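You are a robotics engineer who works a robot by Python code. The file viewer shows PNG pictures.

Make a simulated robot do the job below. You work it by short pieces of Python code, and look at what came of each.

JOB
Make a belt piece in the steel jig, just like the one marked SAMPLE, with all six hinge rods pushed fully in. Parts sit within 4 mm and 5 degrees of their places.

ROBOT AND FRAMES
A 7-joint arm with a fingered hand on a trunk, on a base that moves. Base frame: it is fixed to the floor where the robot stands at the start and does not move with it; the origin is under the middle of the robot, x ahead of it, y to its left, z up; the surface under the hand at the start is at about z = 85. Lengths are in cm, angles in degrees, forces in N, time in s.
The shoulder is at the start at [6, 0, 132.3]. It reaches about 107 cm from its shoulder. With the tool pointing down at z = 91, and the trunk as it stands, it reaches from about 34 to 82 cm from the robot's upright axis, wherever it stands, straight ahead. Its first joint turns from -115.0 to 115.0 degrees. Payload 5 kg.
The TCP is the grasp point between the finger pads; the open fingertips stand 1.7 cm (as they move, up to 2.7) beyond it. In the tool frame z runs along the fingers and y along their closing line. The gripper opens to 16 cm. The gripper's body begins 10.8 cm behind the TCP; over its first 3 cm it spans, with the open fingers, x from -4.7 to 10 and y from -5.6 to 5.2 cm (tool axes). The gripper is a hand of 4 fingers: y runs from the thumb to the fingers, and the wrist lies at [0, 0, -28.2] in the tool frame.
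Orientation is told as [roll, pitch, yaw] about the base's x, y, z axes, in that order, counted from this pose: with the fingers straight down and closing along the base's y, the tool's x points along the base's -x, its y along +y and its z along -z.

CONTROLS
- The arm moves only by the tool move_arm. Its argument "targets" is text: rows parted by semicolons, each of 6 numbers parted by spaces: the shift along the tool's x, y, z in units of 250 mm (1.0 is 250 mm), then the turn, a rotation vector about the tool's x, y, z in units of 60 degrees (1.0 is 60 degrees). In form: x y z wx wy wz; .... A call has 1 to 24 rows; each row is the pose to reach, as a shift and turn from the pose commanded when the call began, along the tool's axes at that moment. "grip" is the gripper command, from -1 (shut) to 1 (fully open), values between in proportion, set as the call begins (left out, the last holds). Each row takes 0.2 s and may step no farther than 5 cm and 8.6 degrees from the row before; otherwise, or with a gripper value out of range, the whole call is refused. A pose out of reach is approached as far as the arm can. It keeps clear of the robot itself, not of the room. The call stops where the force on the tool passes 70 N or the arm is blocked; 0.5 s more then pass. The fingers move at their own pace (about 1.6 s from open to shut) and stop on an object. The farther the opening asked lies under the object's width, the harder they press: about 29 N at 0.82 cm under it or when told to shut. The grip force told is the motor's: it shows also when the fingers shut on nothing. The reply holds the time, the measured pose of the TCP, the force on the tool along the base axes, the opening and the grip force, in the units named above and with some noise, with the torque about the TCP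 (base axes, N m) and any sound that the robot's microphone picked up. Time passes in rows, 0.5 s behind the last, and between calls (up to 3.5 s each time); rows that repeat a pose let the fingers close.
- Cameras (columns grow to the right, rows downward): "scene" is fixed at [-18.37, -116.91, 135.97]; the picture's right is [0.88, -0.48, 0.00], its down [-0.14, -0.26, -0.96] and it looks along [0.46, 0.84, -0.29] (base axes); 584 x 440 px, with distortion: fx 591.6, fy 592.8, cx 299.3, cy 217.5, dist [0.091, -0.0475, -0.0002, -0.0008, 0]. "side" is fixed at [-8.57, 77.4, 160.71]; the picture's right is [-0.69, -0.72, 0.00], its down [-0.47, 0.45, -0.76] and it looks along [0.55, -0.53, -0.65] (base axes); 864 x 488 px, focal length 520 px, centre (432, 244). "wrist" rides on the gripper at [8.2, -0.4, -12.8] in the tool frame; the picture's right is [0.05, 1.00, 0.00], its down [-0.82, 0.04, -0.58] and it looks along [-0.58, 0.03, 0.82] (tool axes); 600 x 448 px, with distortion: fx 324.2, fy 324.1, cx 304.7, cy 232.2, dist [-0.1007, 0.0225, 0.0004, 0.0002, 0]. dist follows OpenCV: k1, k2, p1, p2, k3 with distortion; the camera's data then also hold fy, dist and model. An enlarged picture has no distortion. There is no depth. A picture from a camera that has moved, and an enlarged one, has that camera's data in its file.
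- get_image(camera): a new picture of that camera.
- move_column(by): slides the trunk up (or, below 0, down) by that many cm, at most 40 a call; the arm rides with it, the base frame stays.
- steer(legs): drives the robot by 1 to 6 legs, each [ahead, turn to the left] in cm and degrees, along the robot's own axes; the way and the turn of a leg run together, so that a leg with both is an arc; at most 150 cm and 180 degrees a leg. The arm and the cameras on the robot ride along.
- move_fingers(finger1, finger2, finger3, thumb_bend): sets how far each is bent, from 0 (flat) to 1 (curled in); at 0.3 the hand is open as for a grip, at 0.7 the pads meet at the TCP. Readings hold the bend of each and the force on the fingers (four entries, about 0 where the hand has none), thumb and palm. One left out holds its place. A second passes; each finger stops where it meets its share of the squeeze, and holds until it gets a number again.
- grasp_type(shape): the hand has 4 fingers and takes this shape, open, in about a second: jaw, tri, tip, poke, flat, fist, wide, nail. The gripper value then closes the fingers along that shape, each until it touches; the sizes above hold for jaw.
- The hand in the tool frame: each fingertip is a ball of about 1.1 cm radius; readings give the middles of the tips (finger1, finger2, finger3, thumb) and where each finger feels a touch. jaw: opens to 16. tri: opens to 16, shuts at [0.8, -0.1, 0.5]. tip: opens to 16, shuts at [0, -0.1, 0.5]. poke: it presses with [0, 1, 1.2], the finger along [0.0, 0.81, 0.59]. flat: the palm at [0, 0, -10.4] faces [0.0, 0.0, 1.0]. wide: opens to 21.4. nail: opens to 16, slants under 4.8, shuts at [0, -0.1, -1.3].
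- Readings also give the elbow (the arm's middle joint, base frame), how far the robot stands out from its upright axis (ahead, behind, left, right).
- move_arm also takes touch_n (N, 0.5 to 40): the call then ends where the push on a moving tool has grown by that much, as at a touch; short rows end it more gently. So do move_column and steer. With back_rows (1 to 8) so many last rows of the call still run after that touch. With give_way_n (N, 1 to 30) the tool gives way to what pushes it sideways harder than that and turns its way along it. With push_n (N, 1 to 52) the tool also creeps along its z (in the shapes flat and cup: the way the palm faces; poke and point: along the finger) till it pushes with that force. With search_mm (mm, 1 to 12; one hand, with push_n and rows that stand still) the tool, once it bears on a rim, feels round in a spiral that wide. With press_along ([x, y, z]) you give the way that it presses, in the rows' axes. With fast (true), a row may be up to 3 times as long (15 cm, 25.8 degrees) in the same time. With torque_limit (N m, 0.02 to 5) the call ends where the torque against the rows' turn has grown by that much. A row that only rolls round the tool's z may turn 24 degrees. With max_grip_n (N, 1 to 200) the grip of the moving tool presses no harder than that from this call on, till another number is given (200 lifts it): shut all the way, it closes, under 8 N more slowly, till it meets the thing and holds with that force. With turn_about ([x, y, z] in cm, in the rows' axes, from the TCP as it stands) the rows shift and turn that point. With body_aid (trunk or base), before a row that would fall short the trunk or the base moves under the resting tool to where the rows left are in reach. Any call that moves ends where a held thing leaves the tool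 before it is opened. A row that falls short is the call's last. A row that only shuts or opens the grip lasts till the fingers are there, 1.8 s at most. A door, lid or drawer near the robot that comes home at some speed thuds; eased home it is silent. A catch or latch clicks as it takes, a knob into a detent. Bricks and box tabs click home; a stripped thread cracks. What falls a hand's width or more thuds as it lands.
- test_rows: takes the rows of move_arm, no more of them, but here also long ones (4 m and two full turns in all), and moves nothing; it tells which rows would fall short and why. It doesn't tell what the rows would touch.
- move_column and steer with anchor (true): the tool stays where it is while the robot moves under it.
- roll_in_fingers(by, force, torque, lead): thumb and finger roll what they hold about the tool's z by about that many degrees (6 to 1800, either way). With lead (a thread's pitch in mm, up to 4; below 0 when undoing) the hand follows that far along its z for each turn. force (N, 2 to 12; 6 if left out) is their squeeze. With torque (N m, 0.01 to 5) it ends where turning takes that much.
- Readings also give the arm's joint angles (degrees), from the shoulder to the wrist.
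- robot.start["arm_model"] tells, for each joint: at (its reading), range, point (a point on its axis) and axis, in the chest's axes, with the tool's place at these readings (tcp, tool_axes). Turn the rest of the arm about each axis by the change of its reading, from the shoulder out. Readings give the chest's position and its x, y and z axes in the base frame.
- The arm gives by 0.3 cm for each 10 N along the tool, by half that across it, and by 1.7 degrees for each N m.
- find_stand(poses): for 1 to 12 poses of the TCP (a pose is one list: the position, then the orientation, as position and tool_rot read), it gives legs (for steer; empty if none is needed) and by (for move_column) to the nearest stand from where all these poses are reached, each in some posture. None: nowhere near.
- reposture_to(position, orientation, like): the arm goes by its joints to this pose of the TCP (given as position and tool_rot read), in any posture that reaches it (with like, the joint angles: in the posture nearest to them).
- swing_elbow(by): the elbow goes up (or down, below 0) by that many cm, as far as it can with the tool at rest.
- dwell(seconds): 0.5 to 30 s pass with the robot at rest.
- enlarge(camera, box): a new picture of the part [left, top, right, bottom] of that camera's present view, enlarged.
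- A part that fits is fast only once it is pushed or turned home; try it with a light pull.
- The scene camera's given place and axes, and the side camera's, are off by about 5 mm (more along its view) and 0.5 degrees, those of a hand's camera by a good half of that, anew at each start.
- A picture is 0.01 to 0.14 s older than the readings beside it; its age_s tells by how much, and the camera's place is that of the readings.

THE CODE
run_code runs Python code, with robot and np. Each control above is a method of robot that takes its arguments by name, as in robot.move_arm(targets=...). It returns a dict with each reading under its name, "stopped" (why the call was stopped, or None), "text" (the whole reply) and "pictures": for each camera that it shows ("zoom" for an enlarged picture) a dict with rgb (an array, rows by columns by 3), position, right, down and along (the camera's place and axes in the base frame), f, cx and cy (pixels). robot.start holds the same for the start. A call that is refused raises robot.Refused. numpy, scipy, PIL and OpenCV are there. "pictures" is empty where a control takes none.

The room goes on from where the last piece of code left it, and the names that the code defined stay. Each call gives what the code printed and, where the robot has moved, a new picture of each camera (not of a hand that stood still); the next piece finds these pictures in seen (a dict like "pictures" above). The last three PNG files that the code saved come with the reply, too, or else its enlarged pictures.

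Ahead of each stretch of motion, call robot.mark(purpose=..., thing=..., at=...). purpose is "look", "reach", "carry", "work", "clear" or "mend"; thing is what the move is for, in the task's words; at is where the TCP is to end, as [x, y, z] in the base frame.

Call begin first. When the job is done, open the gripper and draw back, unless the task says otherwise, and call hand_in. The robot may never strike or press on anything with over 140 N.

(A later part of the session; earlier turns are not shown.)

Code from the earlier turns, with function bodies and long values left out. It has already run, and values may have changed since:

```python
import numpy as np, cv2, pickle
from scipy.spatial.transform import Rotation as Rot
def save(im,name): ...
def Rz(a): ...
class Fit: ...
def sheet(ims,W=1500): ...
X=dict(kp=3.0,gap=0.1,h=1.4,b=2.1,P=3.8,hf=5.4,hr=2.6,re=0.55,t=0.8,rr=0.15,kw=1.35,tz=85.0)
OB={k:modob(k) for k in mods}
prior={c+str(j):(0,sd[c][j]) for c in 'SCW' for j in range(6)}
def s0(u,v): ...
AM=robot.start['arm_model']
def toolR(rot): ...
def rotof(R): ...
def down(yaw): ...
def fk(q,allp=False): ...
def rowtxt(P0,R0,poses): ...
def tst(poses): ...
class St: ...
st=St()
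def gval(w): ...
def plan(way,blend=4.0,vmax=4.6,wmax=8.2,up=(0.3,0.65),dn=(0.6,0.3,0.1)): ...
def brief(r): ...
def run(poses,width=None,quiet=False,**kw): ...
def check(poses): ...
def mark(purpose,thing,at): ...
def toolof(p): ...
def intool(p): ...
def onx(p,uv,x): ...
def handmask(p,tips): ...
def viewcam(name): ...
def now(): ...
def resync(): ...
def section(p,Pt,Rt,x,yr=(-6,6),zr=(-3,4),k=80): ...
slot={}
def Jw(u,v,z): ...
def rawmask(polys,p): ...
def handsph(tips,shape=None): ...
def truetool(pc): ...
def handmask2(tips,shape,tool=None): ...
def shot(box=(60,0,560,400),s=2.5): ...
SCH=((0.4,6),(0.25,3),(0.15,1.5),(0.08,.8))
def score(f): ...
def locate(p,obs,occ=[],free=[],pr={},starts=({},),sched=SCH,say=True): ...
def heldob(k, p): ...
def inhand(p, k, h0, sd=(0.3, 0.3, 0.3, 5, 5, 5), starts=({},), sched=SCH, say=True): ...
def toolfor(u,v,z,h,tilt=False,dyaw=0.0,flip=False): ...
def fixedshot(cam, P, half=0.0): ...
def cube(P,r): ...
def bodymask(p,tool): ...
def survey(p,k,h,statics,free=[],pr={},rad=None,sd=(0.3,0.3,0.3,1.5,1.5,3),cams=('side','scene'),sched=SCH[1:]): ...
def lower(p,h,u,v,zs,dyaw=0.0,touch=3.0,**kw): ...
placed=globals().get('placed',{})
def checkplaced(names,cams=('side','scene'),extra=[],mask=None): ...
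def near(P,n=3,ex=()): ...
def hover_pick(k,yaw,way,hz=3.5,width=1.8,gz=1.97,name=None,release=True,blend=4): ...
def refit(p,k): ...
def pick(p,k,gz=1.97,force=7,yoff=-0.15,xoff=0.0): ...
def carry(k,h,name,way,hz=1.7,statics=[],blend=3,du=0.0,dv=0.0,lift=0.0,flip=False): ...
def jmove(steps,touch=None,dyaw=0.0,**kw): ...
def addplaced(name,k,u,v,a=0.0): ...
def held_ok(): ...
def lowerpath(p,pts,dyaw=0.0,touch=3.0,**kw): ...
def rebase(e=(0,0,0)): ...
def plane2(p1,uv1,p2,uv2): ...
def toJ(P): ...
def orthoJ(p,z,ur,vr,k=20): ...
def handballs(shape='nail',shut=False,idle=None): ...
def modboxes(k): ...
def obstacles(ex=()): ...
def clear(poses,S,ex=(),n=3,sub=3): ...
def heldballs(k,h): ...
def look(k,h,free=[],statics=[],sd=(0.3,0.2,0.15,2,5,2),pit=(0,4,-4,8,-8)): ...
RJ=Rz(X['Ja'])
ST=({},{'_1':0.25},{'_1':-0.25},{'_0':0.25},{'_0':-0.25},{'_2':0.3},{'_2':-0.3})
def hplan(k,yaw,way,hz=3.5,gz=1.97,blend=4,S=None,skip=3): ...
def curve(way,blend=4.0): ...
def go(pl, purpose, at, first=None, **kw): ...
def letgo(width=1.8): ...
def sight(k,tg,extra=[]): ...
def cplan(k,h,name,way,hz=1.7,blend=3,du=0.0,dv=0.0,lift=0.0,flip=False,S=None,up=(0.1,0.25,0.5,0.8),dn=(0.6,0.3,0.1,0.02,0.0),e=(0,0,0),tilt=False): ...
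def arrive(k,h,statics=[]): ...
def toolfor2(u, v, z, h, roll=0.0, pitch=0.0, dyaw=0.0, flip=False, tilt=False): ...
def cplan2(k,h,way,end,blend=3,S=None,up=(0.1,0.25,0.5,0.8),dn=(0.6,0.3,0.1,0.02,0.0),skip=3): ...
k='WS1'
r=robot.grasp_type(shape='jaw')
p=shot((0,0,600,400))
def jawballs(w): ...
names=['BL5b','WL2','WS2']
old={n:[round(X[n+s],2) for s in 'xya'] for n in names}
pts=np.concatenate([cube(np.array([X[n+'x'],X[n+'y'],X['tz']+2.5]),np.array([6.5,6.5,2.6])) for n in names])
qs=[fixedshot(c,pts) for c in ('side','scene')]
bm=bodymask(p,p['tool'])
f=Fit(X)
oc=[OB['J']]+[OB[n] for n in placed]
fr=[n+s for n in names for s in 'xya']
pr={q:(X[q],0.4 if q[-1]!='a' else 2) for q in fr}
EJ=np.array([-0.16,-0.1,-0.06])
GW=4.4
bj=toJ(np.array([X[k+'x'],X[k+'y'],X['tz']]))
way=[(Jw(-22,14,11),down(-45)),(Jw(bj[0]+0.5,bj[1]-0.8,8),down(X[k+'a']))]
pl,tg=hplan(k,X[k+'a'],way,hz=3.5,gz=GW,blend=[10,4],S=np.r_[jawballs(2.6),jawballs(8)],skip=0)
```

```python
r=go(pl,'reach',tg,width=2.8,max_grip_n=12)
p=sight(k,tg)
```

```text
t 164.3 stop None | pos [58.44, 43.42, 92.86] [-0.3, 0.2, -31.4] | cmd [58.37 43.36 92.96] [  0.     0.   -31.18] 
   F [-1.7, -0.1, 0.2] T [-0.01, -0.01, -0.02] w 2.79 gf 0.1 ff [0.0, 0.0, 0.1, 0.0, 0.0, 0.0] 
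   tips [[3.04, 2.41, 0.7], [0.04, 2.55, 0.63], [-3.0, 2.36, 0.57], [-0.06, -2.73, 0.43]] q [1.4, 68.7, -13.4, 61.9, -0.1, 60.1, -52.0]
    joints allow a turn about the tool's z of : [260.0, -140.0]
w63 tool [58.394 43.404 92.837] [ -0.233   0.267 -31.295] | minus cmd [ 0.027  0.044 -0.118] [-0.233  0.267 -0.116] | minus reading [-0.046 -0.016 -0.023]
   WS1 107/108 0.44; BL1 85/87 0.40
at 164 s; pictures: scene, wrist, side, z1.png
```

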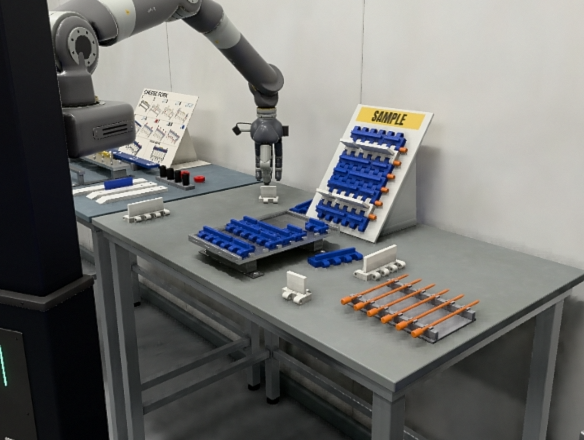

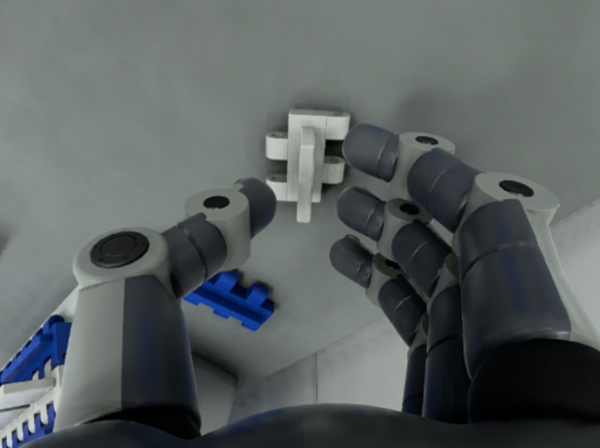

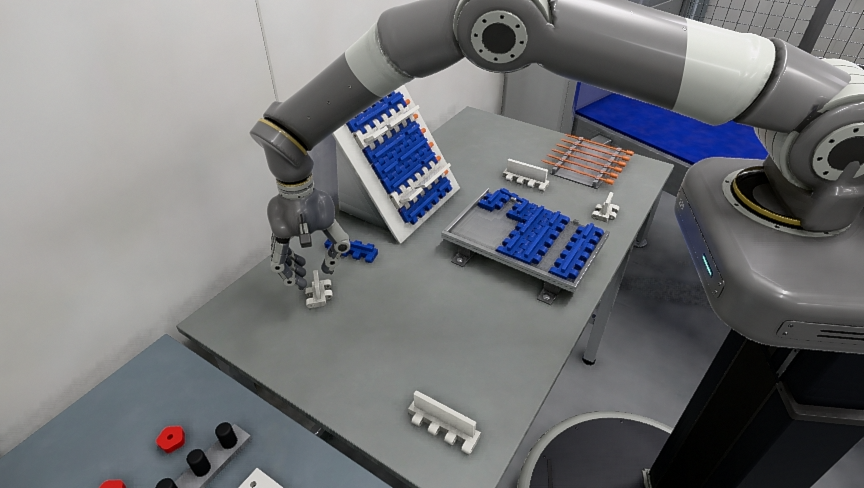

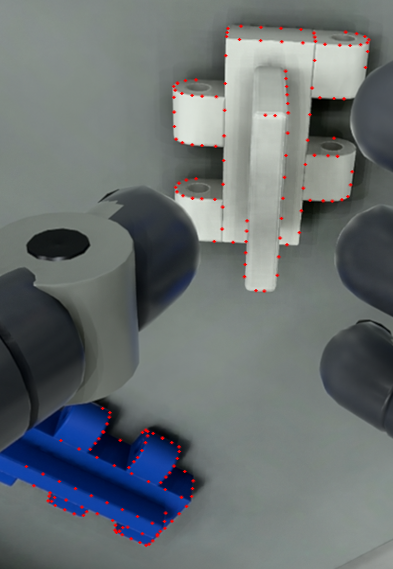

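```python
h=pick(p,k,gz=GW,force=12,yoff=-0.04)
```

```text
w63 tool [58.408 43.377 92.82 ] [ -0.234   0.274 -31.27 ] | minus cmd [ 0.041  0.017 -0.135] [-0.234  0.274 -0.09 ] | minus reading [-0.032 -0.043 -0.04 ]
   WS1 107/108 0.43; BL1 85/87 0.40
t 167.0 stop None | pos [58.58, 43.56, 89.56] [0.3, -0.3, -30.9] | cmd [58.4  43.37 89.46] [  0.     0.   -31.07] 
   F [0.5, -0.3, 0.4] T [0.02, 0.03, 0.01] w 0.13 gf 11.5 ff [1.4, 3.5, 1.4, 0.0, 5.9, 0.1] 
   tips [[3.0, 0.81, 0.61], [-0.01, 1.24, 0.68], [-2.95, 1.1, 0.64], [0.05, -1.49, 0.41]] q [1.7, 71.8, -12.7, 60.8, 0.9, 56.7, -51.2]
    mean force : [0.02, 0.0, 0.32]
    touch : [[2.23, 0.52, 0.55], [0.01, 0.42, 0.72], [-2.48, 0.28, 0.62], [-0.01, -0.39, 0.44]]
    joints allow a turn about the tool's z of : [260.0, -140.0]
w64 in hand [-0.107 -0.066 -4.387  0.349  0.122 -1.532] sd [0.04  0.028 0.07  0.485 0.47  0.434] 42 / 42 0.87 px
at 167 s; pictures: scene, wrist, side, z1.png
```

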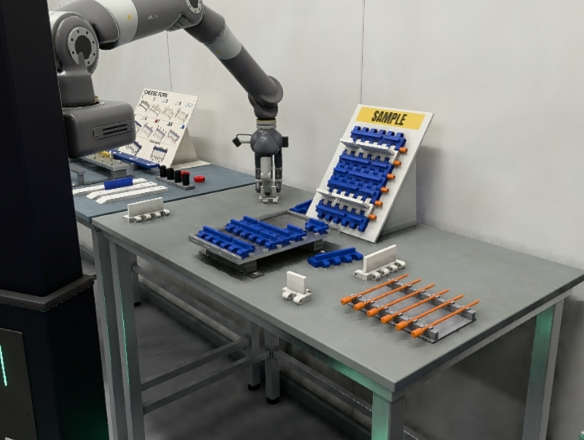

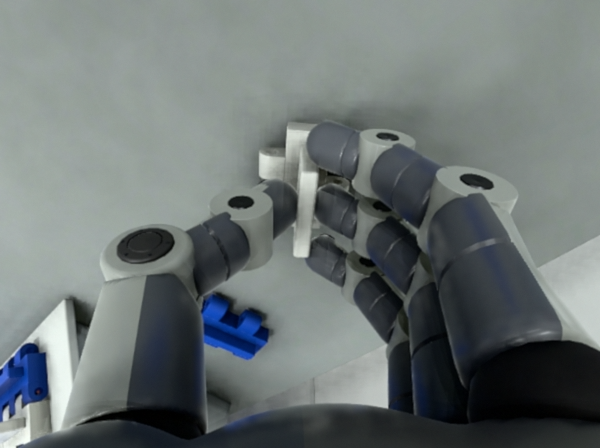

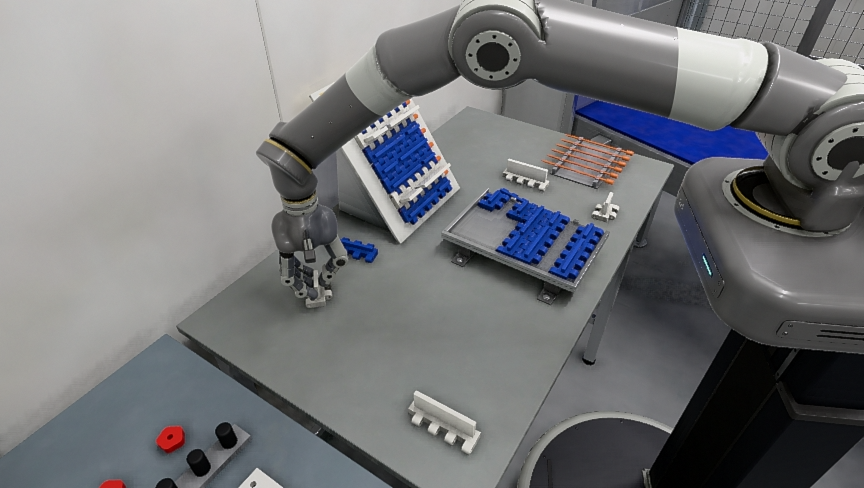

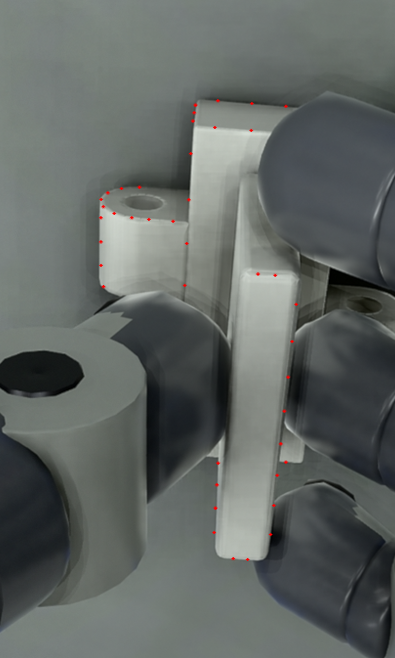

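```python
HJ=jawballs(0.6)
rebase(EJ); P0=st.P.copy()
Ph,Rh_=toolfor2(-5.96,-7.64,1.75,h)
way=[(P0+[0,0,5],st.R),(Jw(-25,17,12.5),down(-45)),(Ph+RJ@[-0.5,1,4.5],Rh_)]
pl,ok=cplan2(k,h,way,(Ph,Rh_),blend=[3,8,3.5],S=HJ); print(ok)
if ok:
    r=go(pl,'carry',Ph-[0,0,1.7]); p,h,tj,ej=arrive(k,h)
```

```text
clearance: 0L 2.40 (row 14.0, at [ 0.  -1.6  0.5]); 2L 2.42 (row 14.0, at [-3.   1.4  0.7]); rail 3.51 (row 14.0, at [3.  1.4 0.7])
   clearance: 2L 3.08 (row 9.0, at [1.3 1.8 3.7]); 3L 3.99 (row 8.5, at [-2.2  1.8  3.7]); 0L 4.24 (row 9.0, at [ 1.3 -2.   3.7])
19 rows every row is in reach
True
t 171.2 stop None | pos [29.73, 7.58, 96.31] [-0.3, -0.3, -75.6] | cmd [29.64  7.62 96.13] [  0.     0.   -75.72] 
   F [-0.3, 0.6, -0.4] T [0.02, -0.01, -0.02] w 0.04 gf 12.4 ff [1.2, 8.0, 2.3, 0.0, 10.4, 0.1] 
   tips [[2.97, 0.58, 0.54], [-0.01, 1.24, 0.68], [-2.99, 0.87, 0.56], [-0.06, -1.33, 0.42]] q [29.9, 31.8, -8.8, 142.9, 33.9, 8.4, -50.3]
    touch : [[2.13, 0.41, 0.62], [0.08, 0.61, 0.6], [-2.62, 0.19, 0.5], [-0.11, -0.28, 0.45]]
    joints allow a turn about the tool's z of : [270.0, -220.0]
w65 tool [29.573  7.506 96.276] [ -0.273  -0.178 -75.57 ] minus cmd [-0.062 -0.116  0.143] minus reading [-0.157 -0.074 -0.034]
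   in hand [-0.142 -0.146 -4.293 -1.522  0.25  -2.37 ] 
   in jig [-5.878 -7.827  1.987] [-1.786  0.061 -0.687]
   w65 held 30/41 1.14; w65 J 138/143 1.07; w65 0R 86/91 0.43; w65 0L 90/90 0.65; w65 2R 62/62 0.32; w65 2L 26/26 1.06; w65 3L 36/37 0.80; w65 3R 4/4 0.62; side held 55/85 0.65; scene held 68/99 0.86
at 171 s; pictures: scene, wrist, side, z1.png
```

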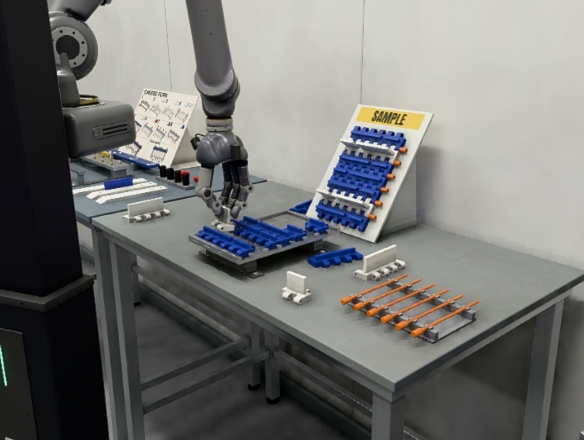

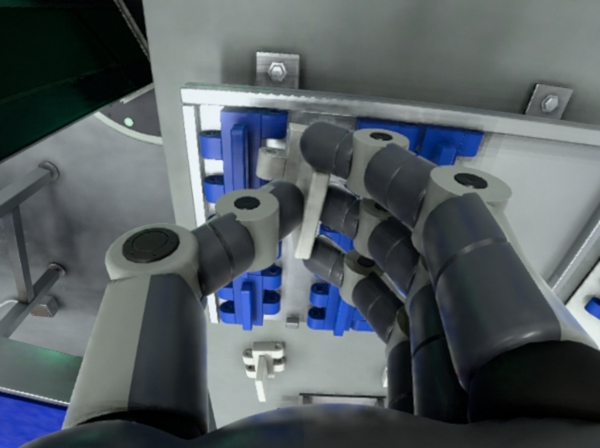

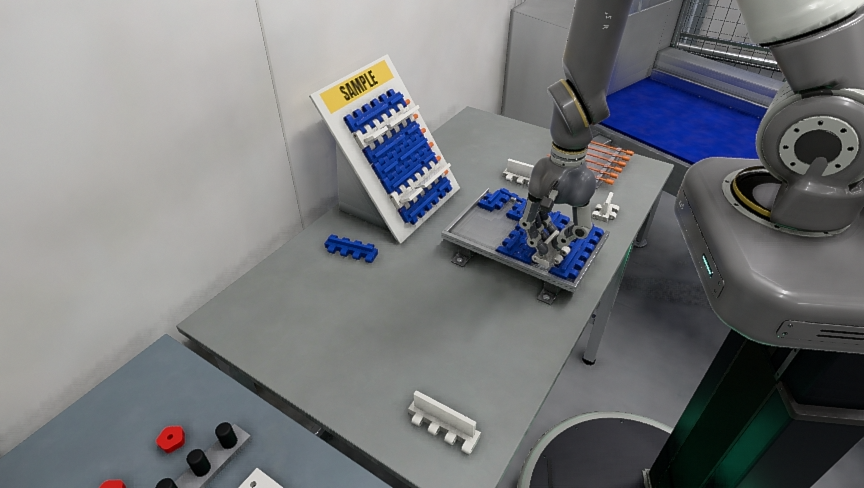

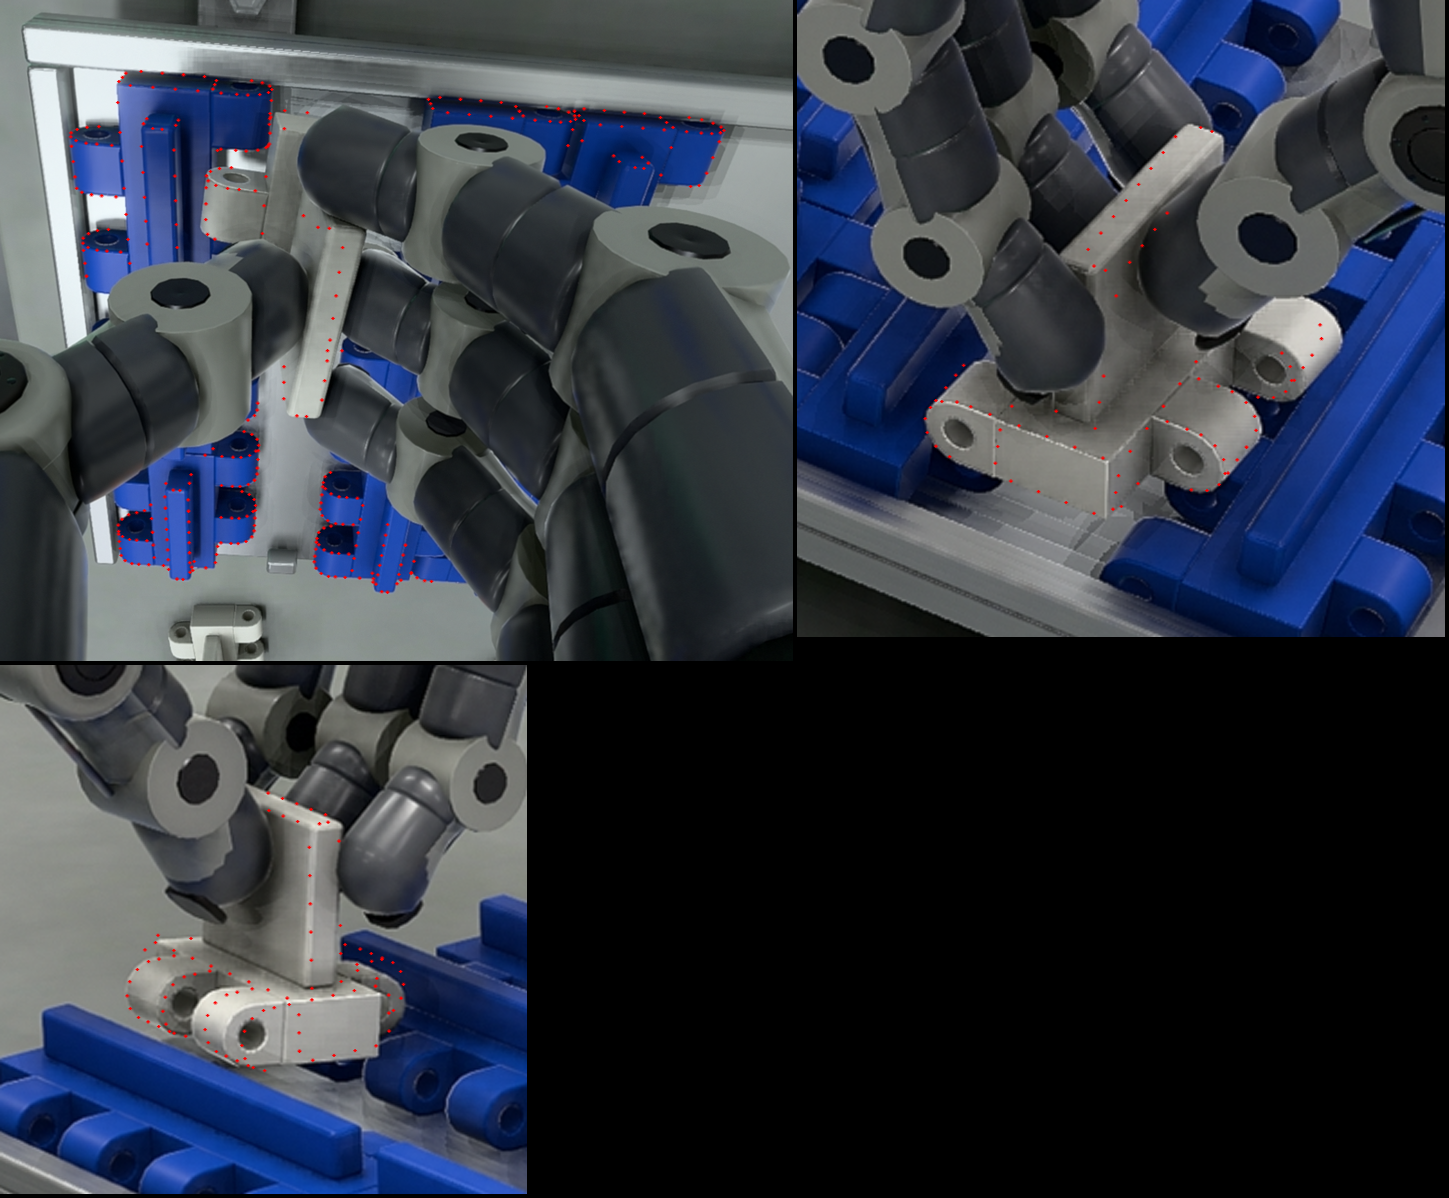

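```python
src='''
def hrot(h,roll,pitch,yaw,piv=(0,0,-0.55)):
    piv=np.array(piv); Ra=Rot.from_euler('xyz',[roll,pitch,yaw],degrees=True); R=Ra*Rot.from_euler('xyz',h[3:],degrees=True)
    return np.r_[piv+Ra.apply(np.array(h[:3])-piv),R.as_euler('xyz',degrees=True)]
def look2(k,h,free=[],statics=[],tries=[(0,0,0)],p=None,piv=(0,0,-0.55)):
    if p is None: p=shot((0,0,600,400))
    nm=p['name']; hf=[nm+'h%d'%i for i in range(6)]; obs=[OB['J']]+[OB[n] for n in placed]+statics
    for i in range(6): X[hf[i]]=h[i]
    ho=heldob(k,p); locate(p,obs,occ=[ho],starts=({},{'_1':0.2},{'_1':-0.2},{'_0':0.2},{'_0':-0.2}),say=False)
    R,t=ho[1](X); rad=np.array([6.8 if k[1]=='L' else 3.8,3.3,3.3])
    if 'fx' not in p: p['fx']=[fixedshot(c,cube(np.zeros(3),rad)@R.T+t+[0,0,2.2 if k[0]=='W' else 1.5]) for c in ('side','scene')]
    bm=bodymask(p,p['tool']); best=None
    for tr in tries:
        X2=dict(X); h0=hrot(h,*tr,piv=piv)
        for i in range(6): X2[hf[i]]=h0[i]
        f=Fit(X2); f.views=[(p,p['cf'],[ho],[],p['mask'])]+[(q,q['cf'],[ho],obs[1:],bm) for q in p['fx']]
        for rng,sg in SCH: f.match(rng); f.solve(hf,{hf[i]:(h0[i],0.5 if i<3 else 6) for i in range(6)},sig=sg)
        sc=score(f)
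        if best is None or sc>best[0]: best=(sc,np.array([f.X[q] for q in hf]))
    fr=[n+s for n in free for s in 'uva']; pr={q:(X[q],0.1 if q[-1]!='a' else 0.7) for q in fr}
    h,tj,ej=survey(p,k,best[1],obs,free=fr,pr=pr,sched=SCH[1:],sd=(0.3,0.3,0.3,3,3,3))
    for n in free: print('   ',n,'du %.3f dv %.3f yaw %.2f'%(X[n+'u']-slot[n][0],X[n+'v']-slot[n][1],X[n+'a']))
    return p,h,tj,ej
'''
open('lib14.py','w').write(src); exec(src)
p,h,tj,ej=look2(k,h,tries=[(0,0,0),(-4,0,0),(-4,0,-2),(-7,0,-3),(-7,0,0)],free=['0L','2L'])
```

```text
w66 tool [29.569  7.513 96.276] [ -0.263  -0.191 -75.569] minus cmd [-0.066 -0.109  0.142] minus reading [-0.161 -0.067 -0.034]
   in hand [ 0.024 -0.347 -4.394 -6.451 -1.131 -7.989] 
   in jig [-5.713 -8.026  1.887] [-6.684 -1.356 -6.299]
   w66 held 45/45 0.48; w66 J 138/143 0.95; w66 0R 85/91 0.44; w66 0L 89/90 0.63; w66 2R 62/62 0.33; w66 2L 26/26 0.54; w66 3L 36/37 0.94; w66 3R 4/4 0.63; side held 84/87 0.55; side 0L 163/166 0.49; side 2L 58/59 0.42; scene held 104/105 0.69; scene 0L 128/130 0.45; scene 2L 122/123 0.63
    0L du -0.006 dv -0.107 yaw 0.27
    2L du -0.025 dv 0.019 yaw 0.15
at 171 s; pictures: none, as the robot has not moved
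```

View /workdir/runs/start0/z1.png

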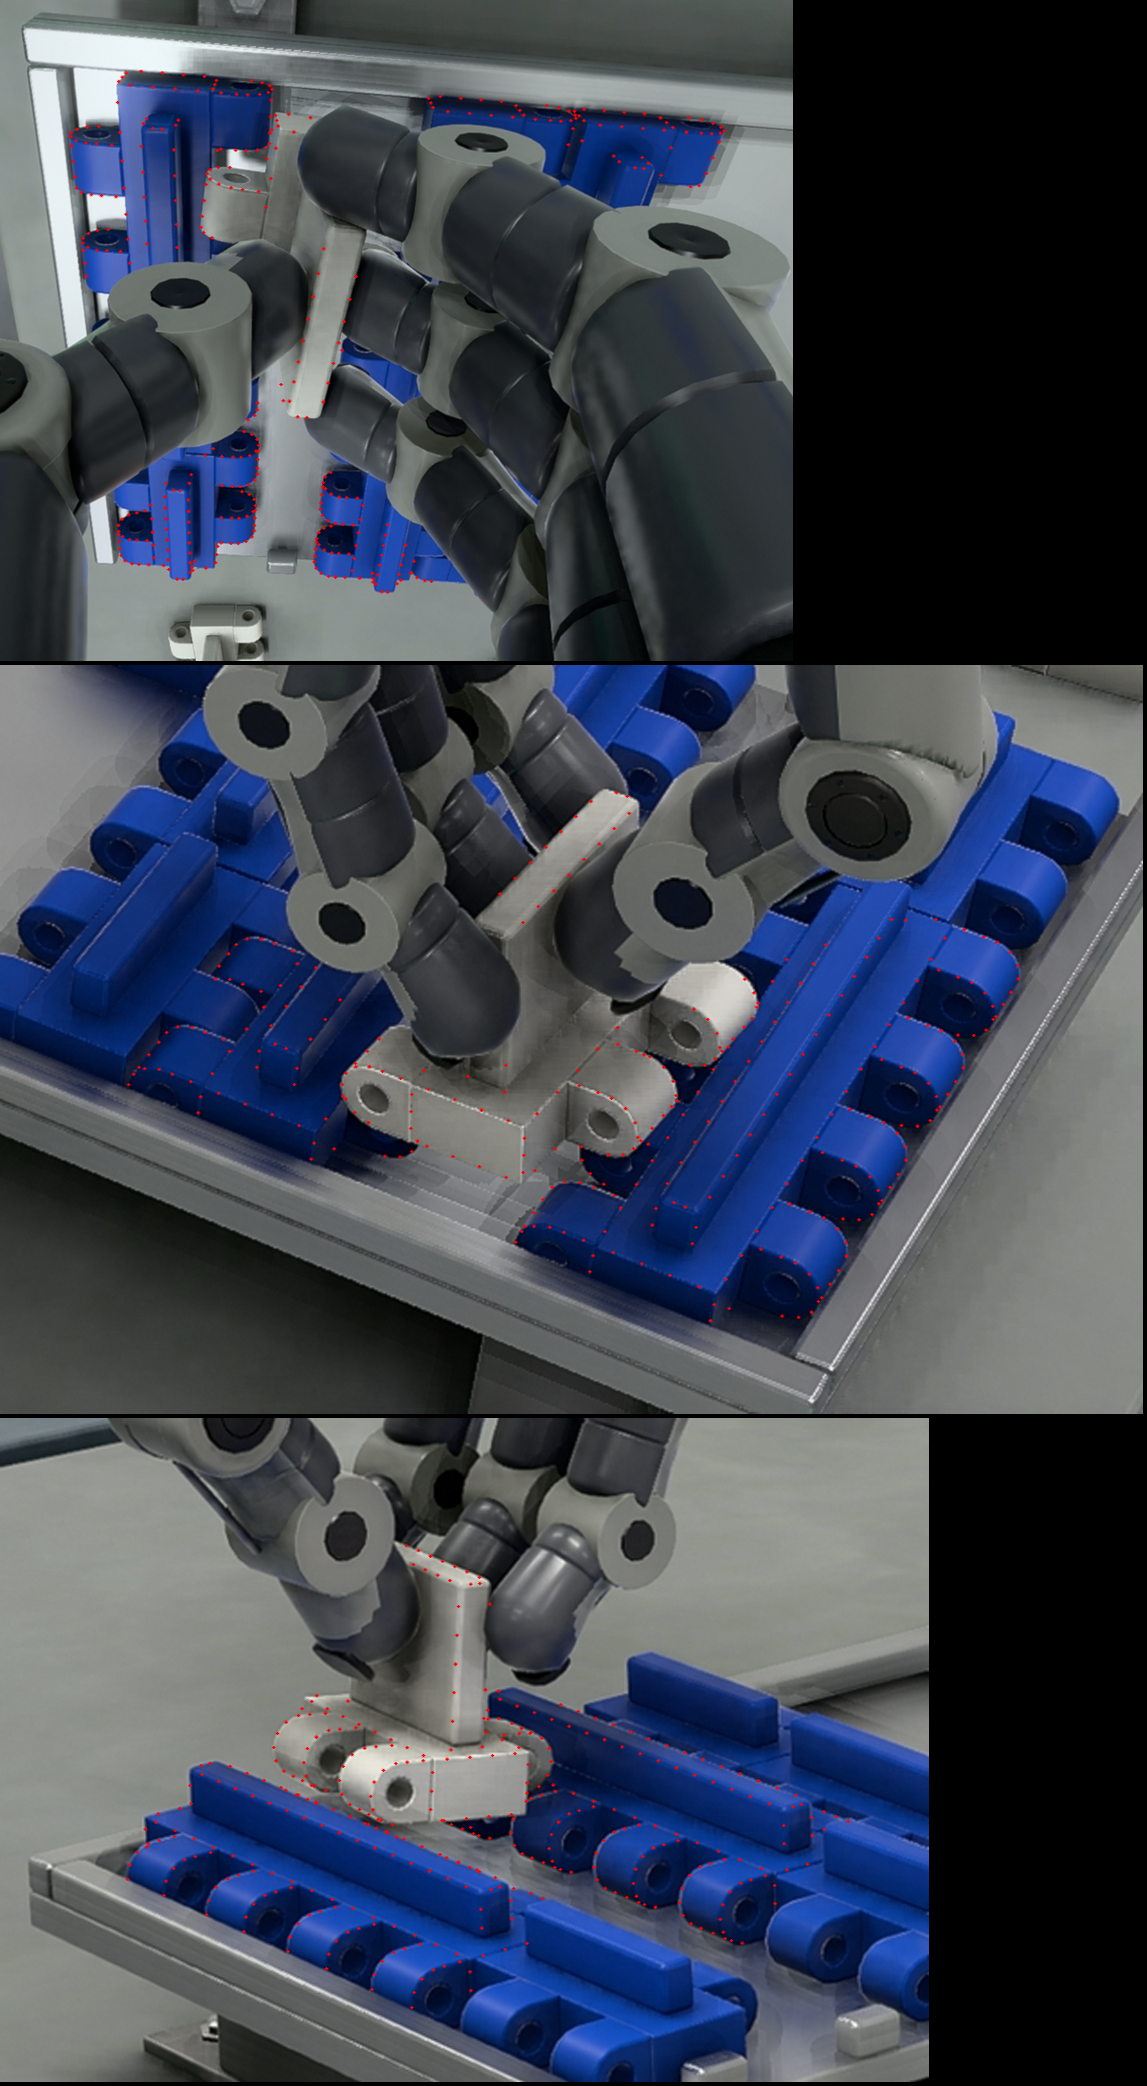

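```python
src='''
def modpath(p,k,pts,touch=3.0,dry=False,**kw):
    # pts: (u,v,z[,roll,pitch,yaw]) of the held thing in the jig's frame
    st.P,st.R=p['tool']; R,t=heldob(k,p)[1](X); poses=[]
    for q in pts:
        q=list(q)+[0]*(6-len(q)); Rt=RJ@Rot.from_euler('xyz',q[3:],degrees=True).as_matrix()
        if (Rt[:,0]@R[:,0])<0: Rt=Rt@Rz(180)
        D=Rt@R.T; poses.append((Jw(*q[:3])+D@(st.P-t),D@st.R))
    if dry: return poses
    if touch: kw['touch_n']=touch
    return run(poses,**kw)
'''
open('lib15.py','w').write(src); exec(src)
pts=[(-5.8,-7.92,1.85,-4.5,-1,-4.5),(-5.92,-7.75,1.75,-1.5,-0.3,-1.5),(-5.98,-7.65,1.62),(-5.98,-7.65,1.6)]
ps=modpath(p,k,pts,dry=True); clear(ps,HJ,(k,)); check(ps)
r=modpath(p,k,pts,touch=None)
p,h,tj,ej=look2(k,h,tries=[(0,0,0),(-2,0,-3),(2,0,3)],free=['0L','2L'])
```

```text
clearance: 0L 2.06 (row 3.0, at [ 0.  -1.6  0.5]); 2L 2.35 (row 3.0, at [-3.   1.4  0.7]); rail 3.55 (row 3.0, at [3.  1.4 0.7])
4 rows: every row is in reach
t 172.5 stop None | pos [29.71, 7.76, 96.27] [5.2, 0.5, -70.6] | cmd [29.38  7.68 96.  ] [  6.54   0.22 -69.19] 
   F [0.0, -0.4, -0.1] T [-0.01, 0.02, -0.01] w 0.1 gf 12.2 ff [1.1, 8.6, 2.0, 0.0, 10.3, 0.0] 
   tips [[3.0, 0.63, 0.51], [-0.01, 1.24, 0.68], [-3.04, 0.95, 0.61], [-0.03, -1.19, 0.41]] q [48.1, 31.3, 7.5, 146.6, 34.2, -3.1, -54.6]
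    touch : [[2.08, 0.57, 0.46], [0.08, 0.6, 0.61], [-2.59, 0.23, 0.51], [-0.11, -0.29, 0.54]]
    joints allow a turn about the tool's z of : [270.0, -300.0]
w67 tool [29.558  7.623 96.148] [  5.214   0.609 -70.523] minus cmd [ 0.175 -0.055  0.146] minus reading [-0.152 -0.137 -0.122]
   in hand [-0.036 -0.31  -4.366 -6.207 -0.293 -7.974] 
   in jig [-5.965 -7.569  1.775] [-1.128  1.033 -1.238]
   w67 held 44/45 0.54; w67 J 155/163 0.69; w67 0R 43/43 0.56; w67 0L 80/81 0.67; w67 2R 89/90 0.30; w67 2L 19/19 0.74; w67 3L 20/22 1.23; w67 3R 23/24 0.50; side held 82/85 0.61; side 0L 163/166 0.48; side 2L 59/59 0.49; scene held 98/99 0.75; scene 0L 127/130 0.48; scene 2L 115/118 0.72
    0L du -0.010 dv -0.103 yaw 0.29
    2L du -0.025 dv 0.024 yaw 0.23
at 172 s; pictures: scene, wrist, side
```

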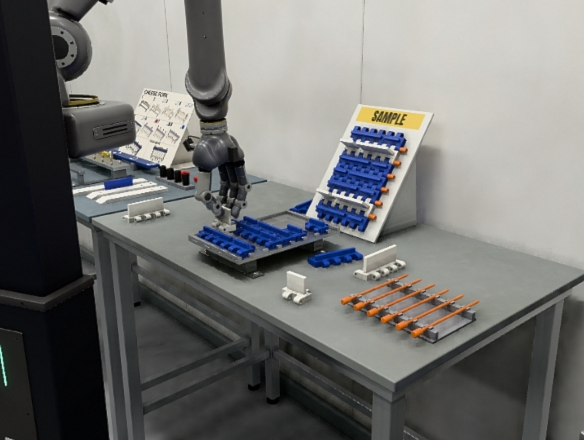

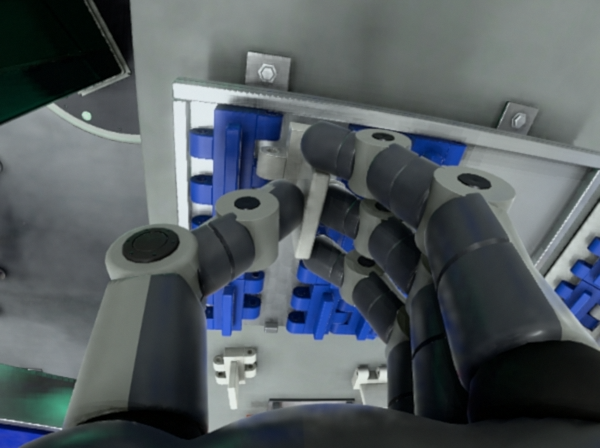

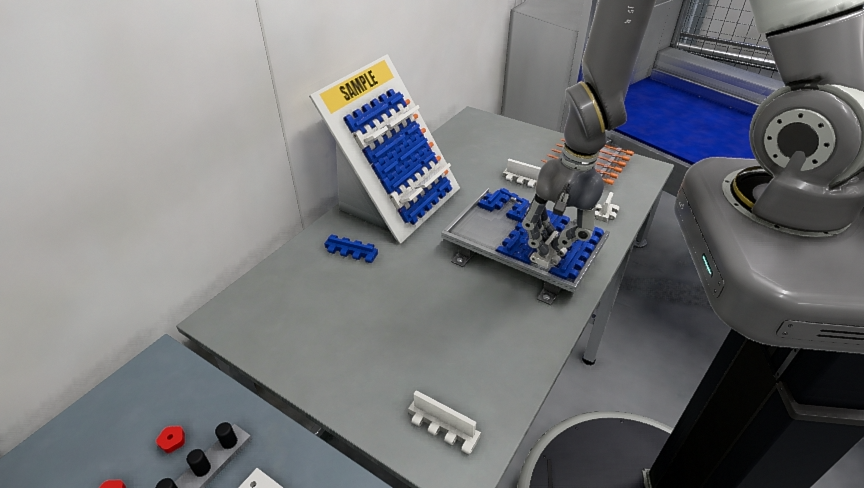

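```python
print(AM['range']); print(r['text'][:900])
g=robot.get_image(camera='wrist'); print({a:g[a] for a in g if a not in ('pictures','text')})
print(robot.test_rows(targets=rowtxt(st.P,st.R,[(st.P,st.R),(st.P-[0,0,1.5],st.R)]))['text'])
```

```text
[[-112.0, 112.0], [-18.0, 155.0], [-147.0, 147.0], [2.0, 147.0], [-164.0, 164.0], [-164.0, 164.0], [-172.0, 172.0]]
time_s: 172.5
position: [29.71, 7.76, 96.27]
tool_rot: [5.2, 0.5, -70.6]
contact_force: [0.0, -0.4, -0.1]
torque: [-0.01, 0.02, -0.01]
gripper_width: 0.1
grip_force: 12.2
shape: jaw
bend: [0.72, 0.68, 0.7, 0.69]
finger forces: [1.1, 8.6, 2.0, 0.0, 10.3, 0.0]
fingertips: [[3.0, 0.63, 0.51], [-0.01, 1.24, 0.68], [-3.04, 0.95, 0.61], [-0.03, -1.19, 0.41]]
touch: [[2.08, 0.57, 0.46], [0.08, 0.6, 0.61], [-2.59, 0.23, 0.51], [-0.11, -0.29, 0.54]]
joint angles: [48.1, 31.3, 7.5, 146.6, 34.2, -3.1, -54.6]
elbow: [21.68, 4.29, 163.16]
joints allow a turn about the tool's z of: [270.0, -300.0]
trunk travel left (down, up): [-93.2, 5.8]
robot x, y, heading: [-5.79, 3.21, 39.5]
stands out: [37.2, 30.2, 34.5, 34.5]
chest position: [-6.07, 3.52, 132.41]
chest axes: [[0.7726, 0.6349, -0.0003], [-0.6349, 0.7726, -0.0001], [0.0002, 0.0003, 1.0]]
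{'stopped': None, 'taken': ''}
every row is in reach
fingertips at the last pose, as now bent (base frame): [[29.3, 10.8, 94.3], [31.0, 8.2, 94.1], [31.7, 5.3, 94.2], [28.6, 7.4, 94.2]]
at 172 s; pictures: scene, wrist, side
```

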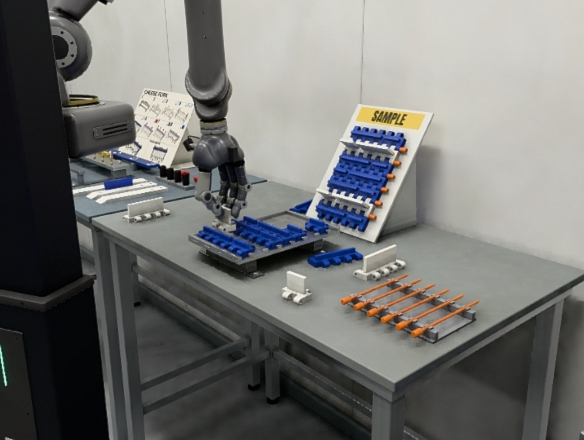

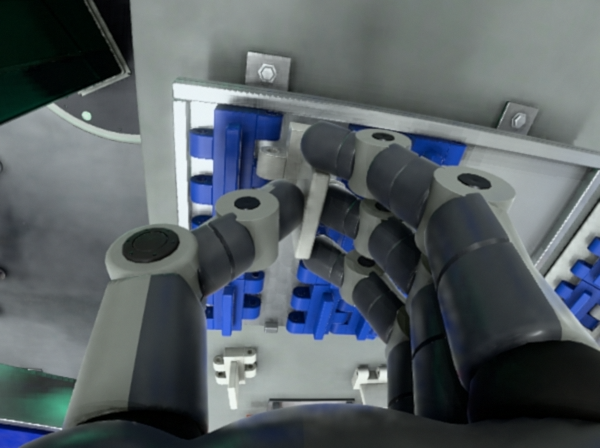

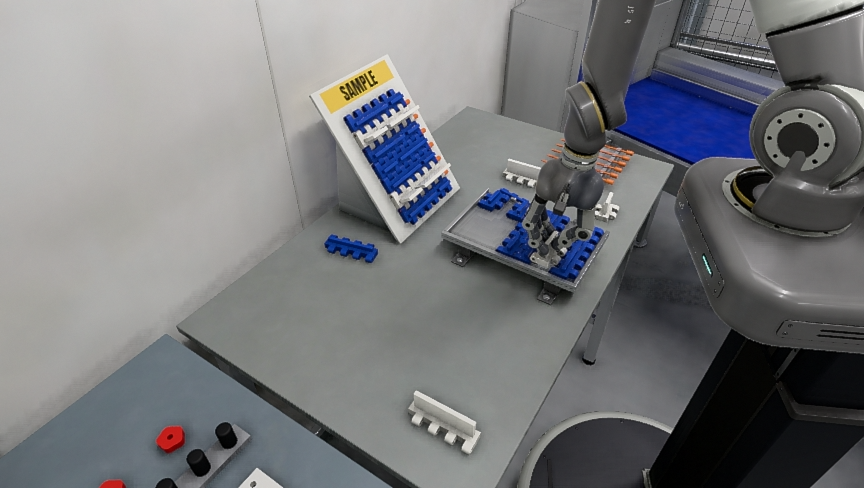

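View /workdir/runs/start0/z1.png

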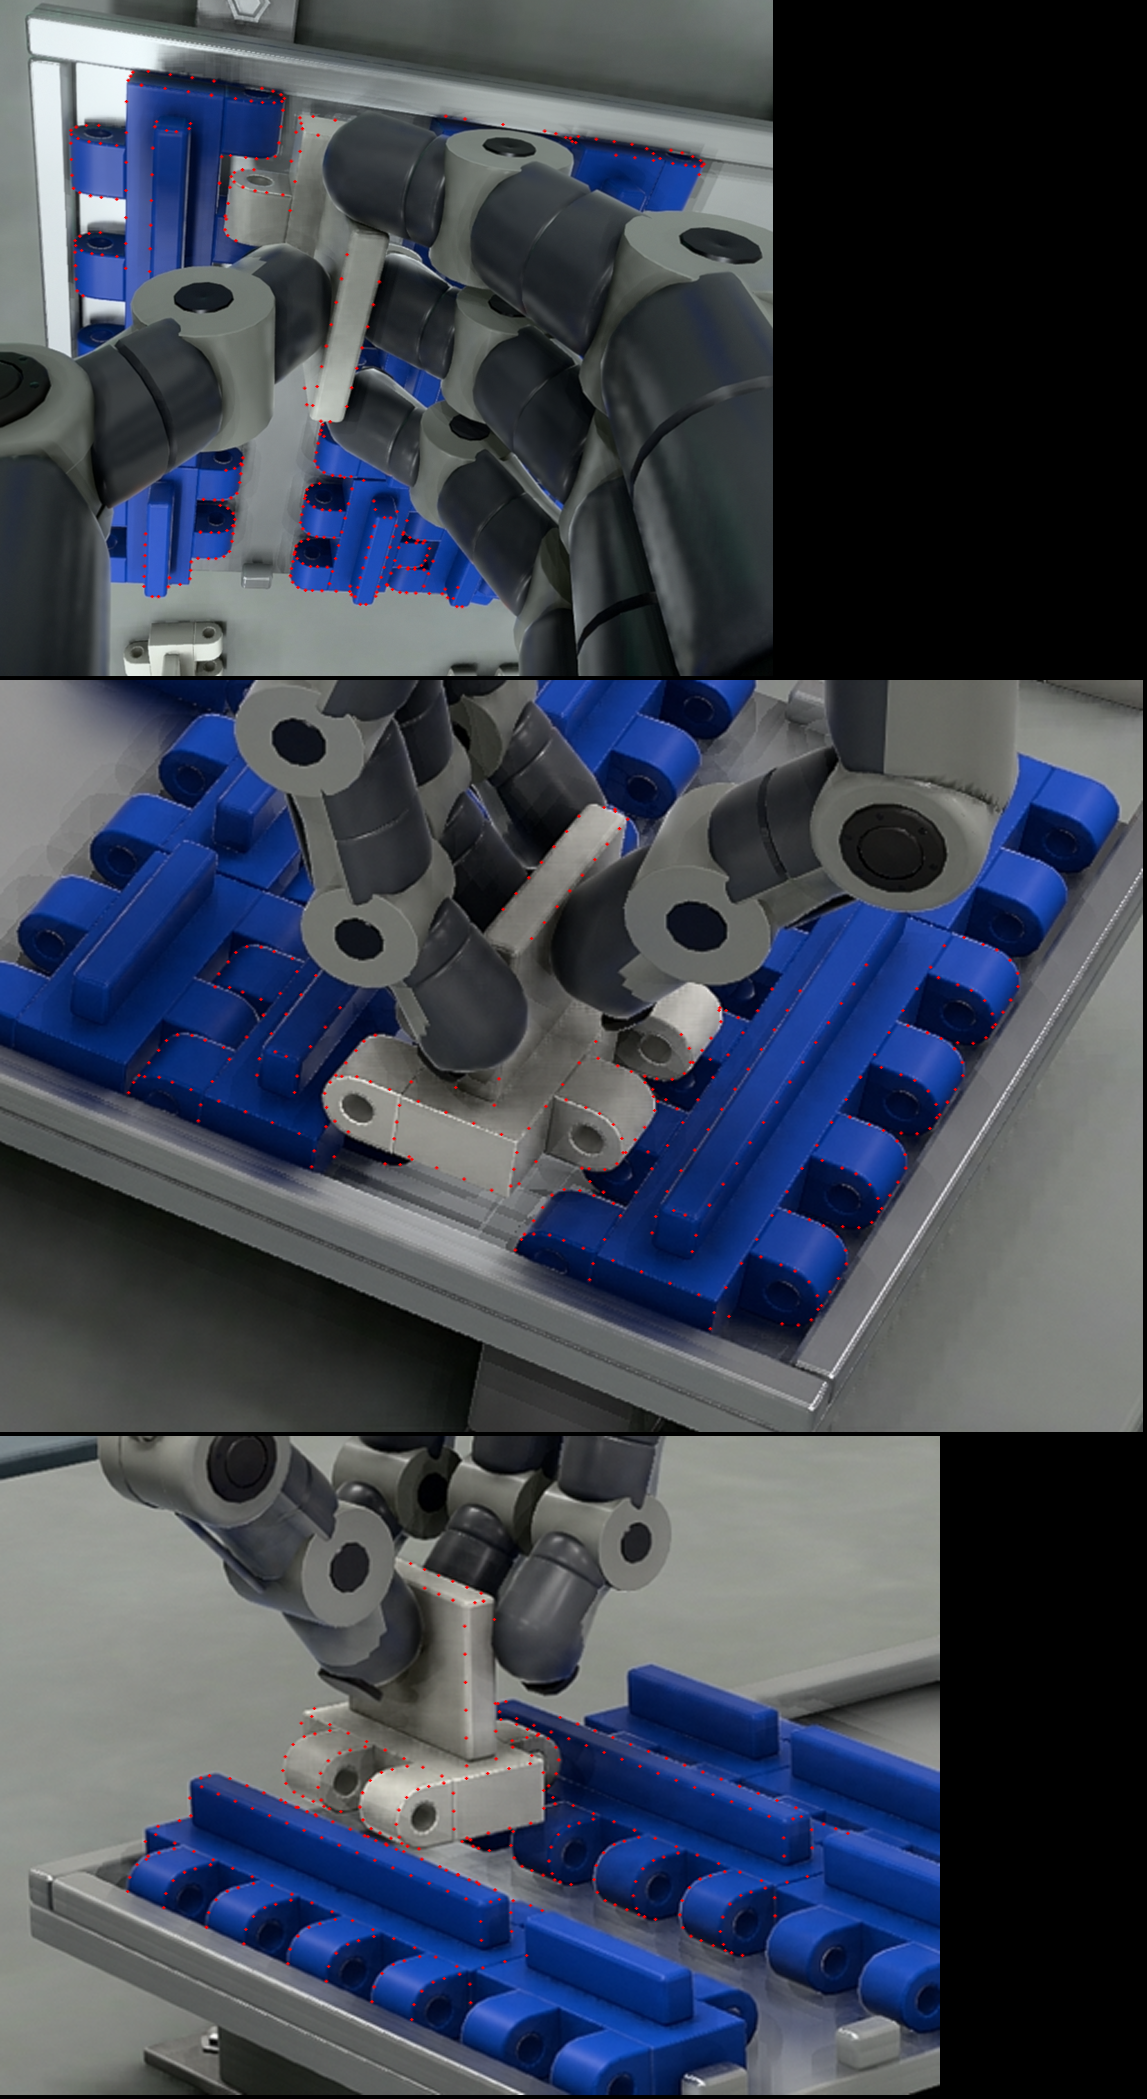

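```python
import re,ast
def cmdpose():
    T=np.array(st.r['fingertips']).mean(0); out=[]
    for s in ([0,0,0],[0,25,0],[0,0,-25],[25,0,0],[-25,0,0]):
        t=robot.test_rows(targets=' '.join('%.4f'%(v/25) for v in s)+' 0 0 0')['text']
        m=re.search(r'\(base frame\): (\[\[.*?\]\])',t); out.append(np.array(ast.literal_eval(m.group(1))).mean(0) if m else np.full(3,np.nan))
    o=np.array(out); M=np.stack([(o[3]-o[4])/50,(o[1]-o[0])/25,(o[0]-o[2])/25],1); u,_,vt=np.linalg.svd(M); R=u@vt
    return o[0]-R@T,R
Pc,Rc=cmdpose(); print(Pc,rotof(Rc),'| book',st.P,rotof(st.R),'| read',st.r['position'],st.r['tool_rot'])
```

```text
[29.714  7.787 96.213] [  5.288   0.405 -70.373] | book [29.382  7.678 96.002] [  6.545   0.218 -69.189] | read [29.71, 7.76, 96.27] [5.2, 0.5, -70.6]
at 172 s; pictures: scene, wrist, side
```

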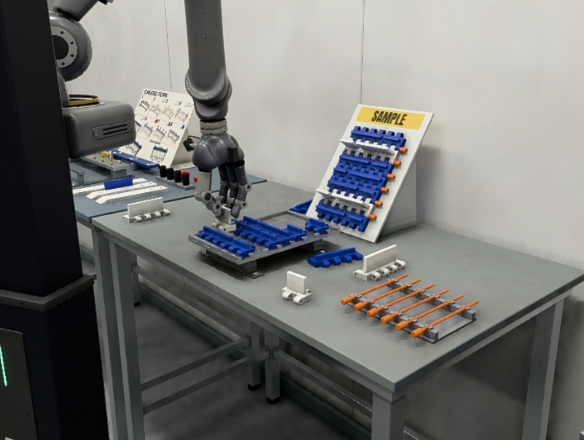

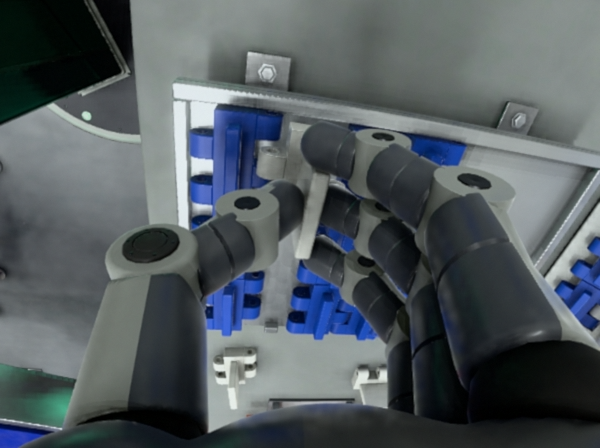

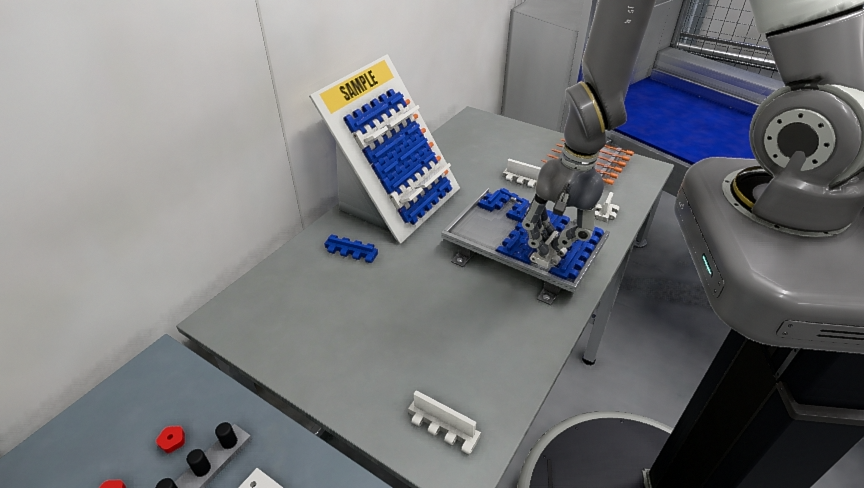

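```python
r=modpath(p,k,[(-5.98,-7.61,1.62,-1.8,0.4,-0.3),(-5.99,-7.64,1.5,-2.0,0,0.2)],touch=3)
p,h,tj,ej=look2(k,h,tries=[(0,0,0)],free=['0L','2L'])
```

```text
t 173.3 stop None | pos [29.77, 7.85, 95.99] [4.2, -0.2, -68.8] | cmd [29.53  7.72 95.87] [  4.21  -0.29 -69.08] 
   F [-0.8, 0.5, 0.4] T [-0.01, 0.03, -0.02] w 0.02 gf 12.0 ff [1.1, 8.7, 2.2, 0.1, 10.5, 0.0] 
   tips [[3.02, 0.58, 0.62], [-0.01, 1.24, 0.68], [-3.04, 0.95, 0.61], [-0.03, -1.19, 0.41]] q [44.3, 31.8, 4.8, 146.0, 34.2, -2.4, -55.1]
    touch : [[2.13, 0.47, 0.61], [0.05, 0.62, 0.66], [-2.66, 0.18, 0.47], [-0.04, -0.26, 0.48]]
    joints allow a turn about the tool's z of : [270.0, -300.0]
w68 tool [29.572  7.817 95.848] [  4.32   -0.135 -68.786] minus cmd [ 0.04   0.095 -0.027] minus reading [-0.198 -0.033 -0.142]
   in hand [ 0.013 -0.324 -4.369 -6.152 -0.921 -8.056] 
   in jig [-6.037 -7.58   1.47 ] [-1.855 -0.447  0.366]
   w68 held 45/45 0.69; w68 J 151/155 0.68; w68 0R 35/35 0.53; w68 0L 80/81 0.66; w68 2R 96/96 0.33; w68 2L 19/19 0.56; w68 3L 10/10 0.52; w68 3R 31/31 0.55; side held 80/82 0.57; side 0L 158/161 0.45; side 2L 51/53 0.57; scene held 98/100 0.61; scene 0L 126/130 0.42; scene 2L 107/113 0.77
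    0L du -0.012 dv -0.104 yaw 0.30
    2L du -0.014 dv 0.024 yaw 0.18
at 173 s; pictures: scene, wrist, side
```

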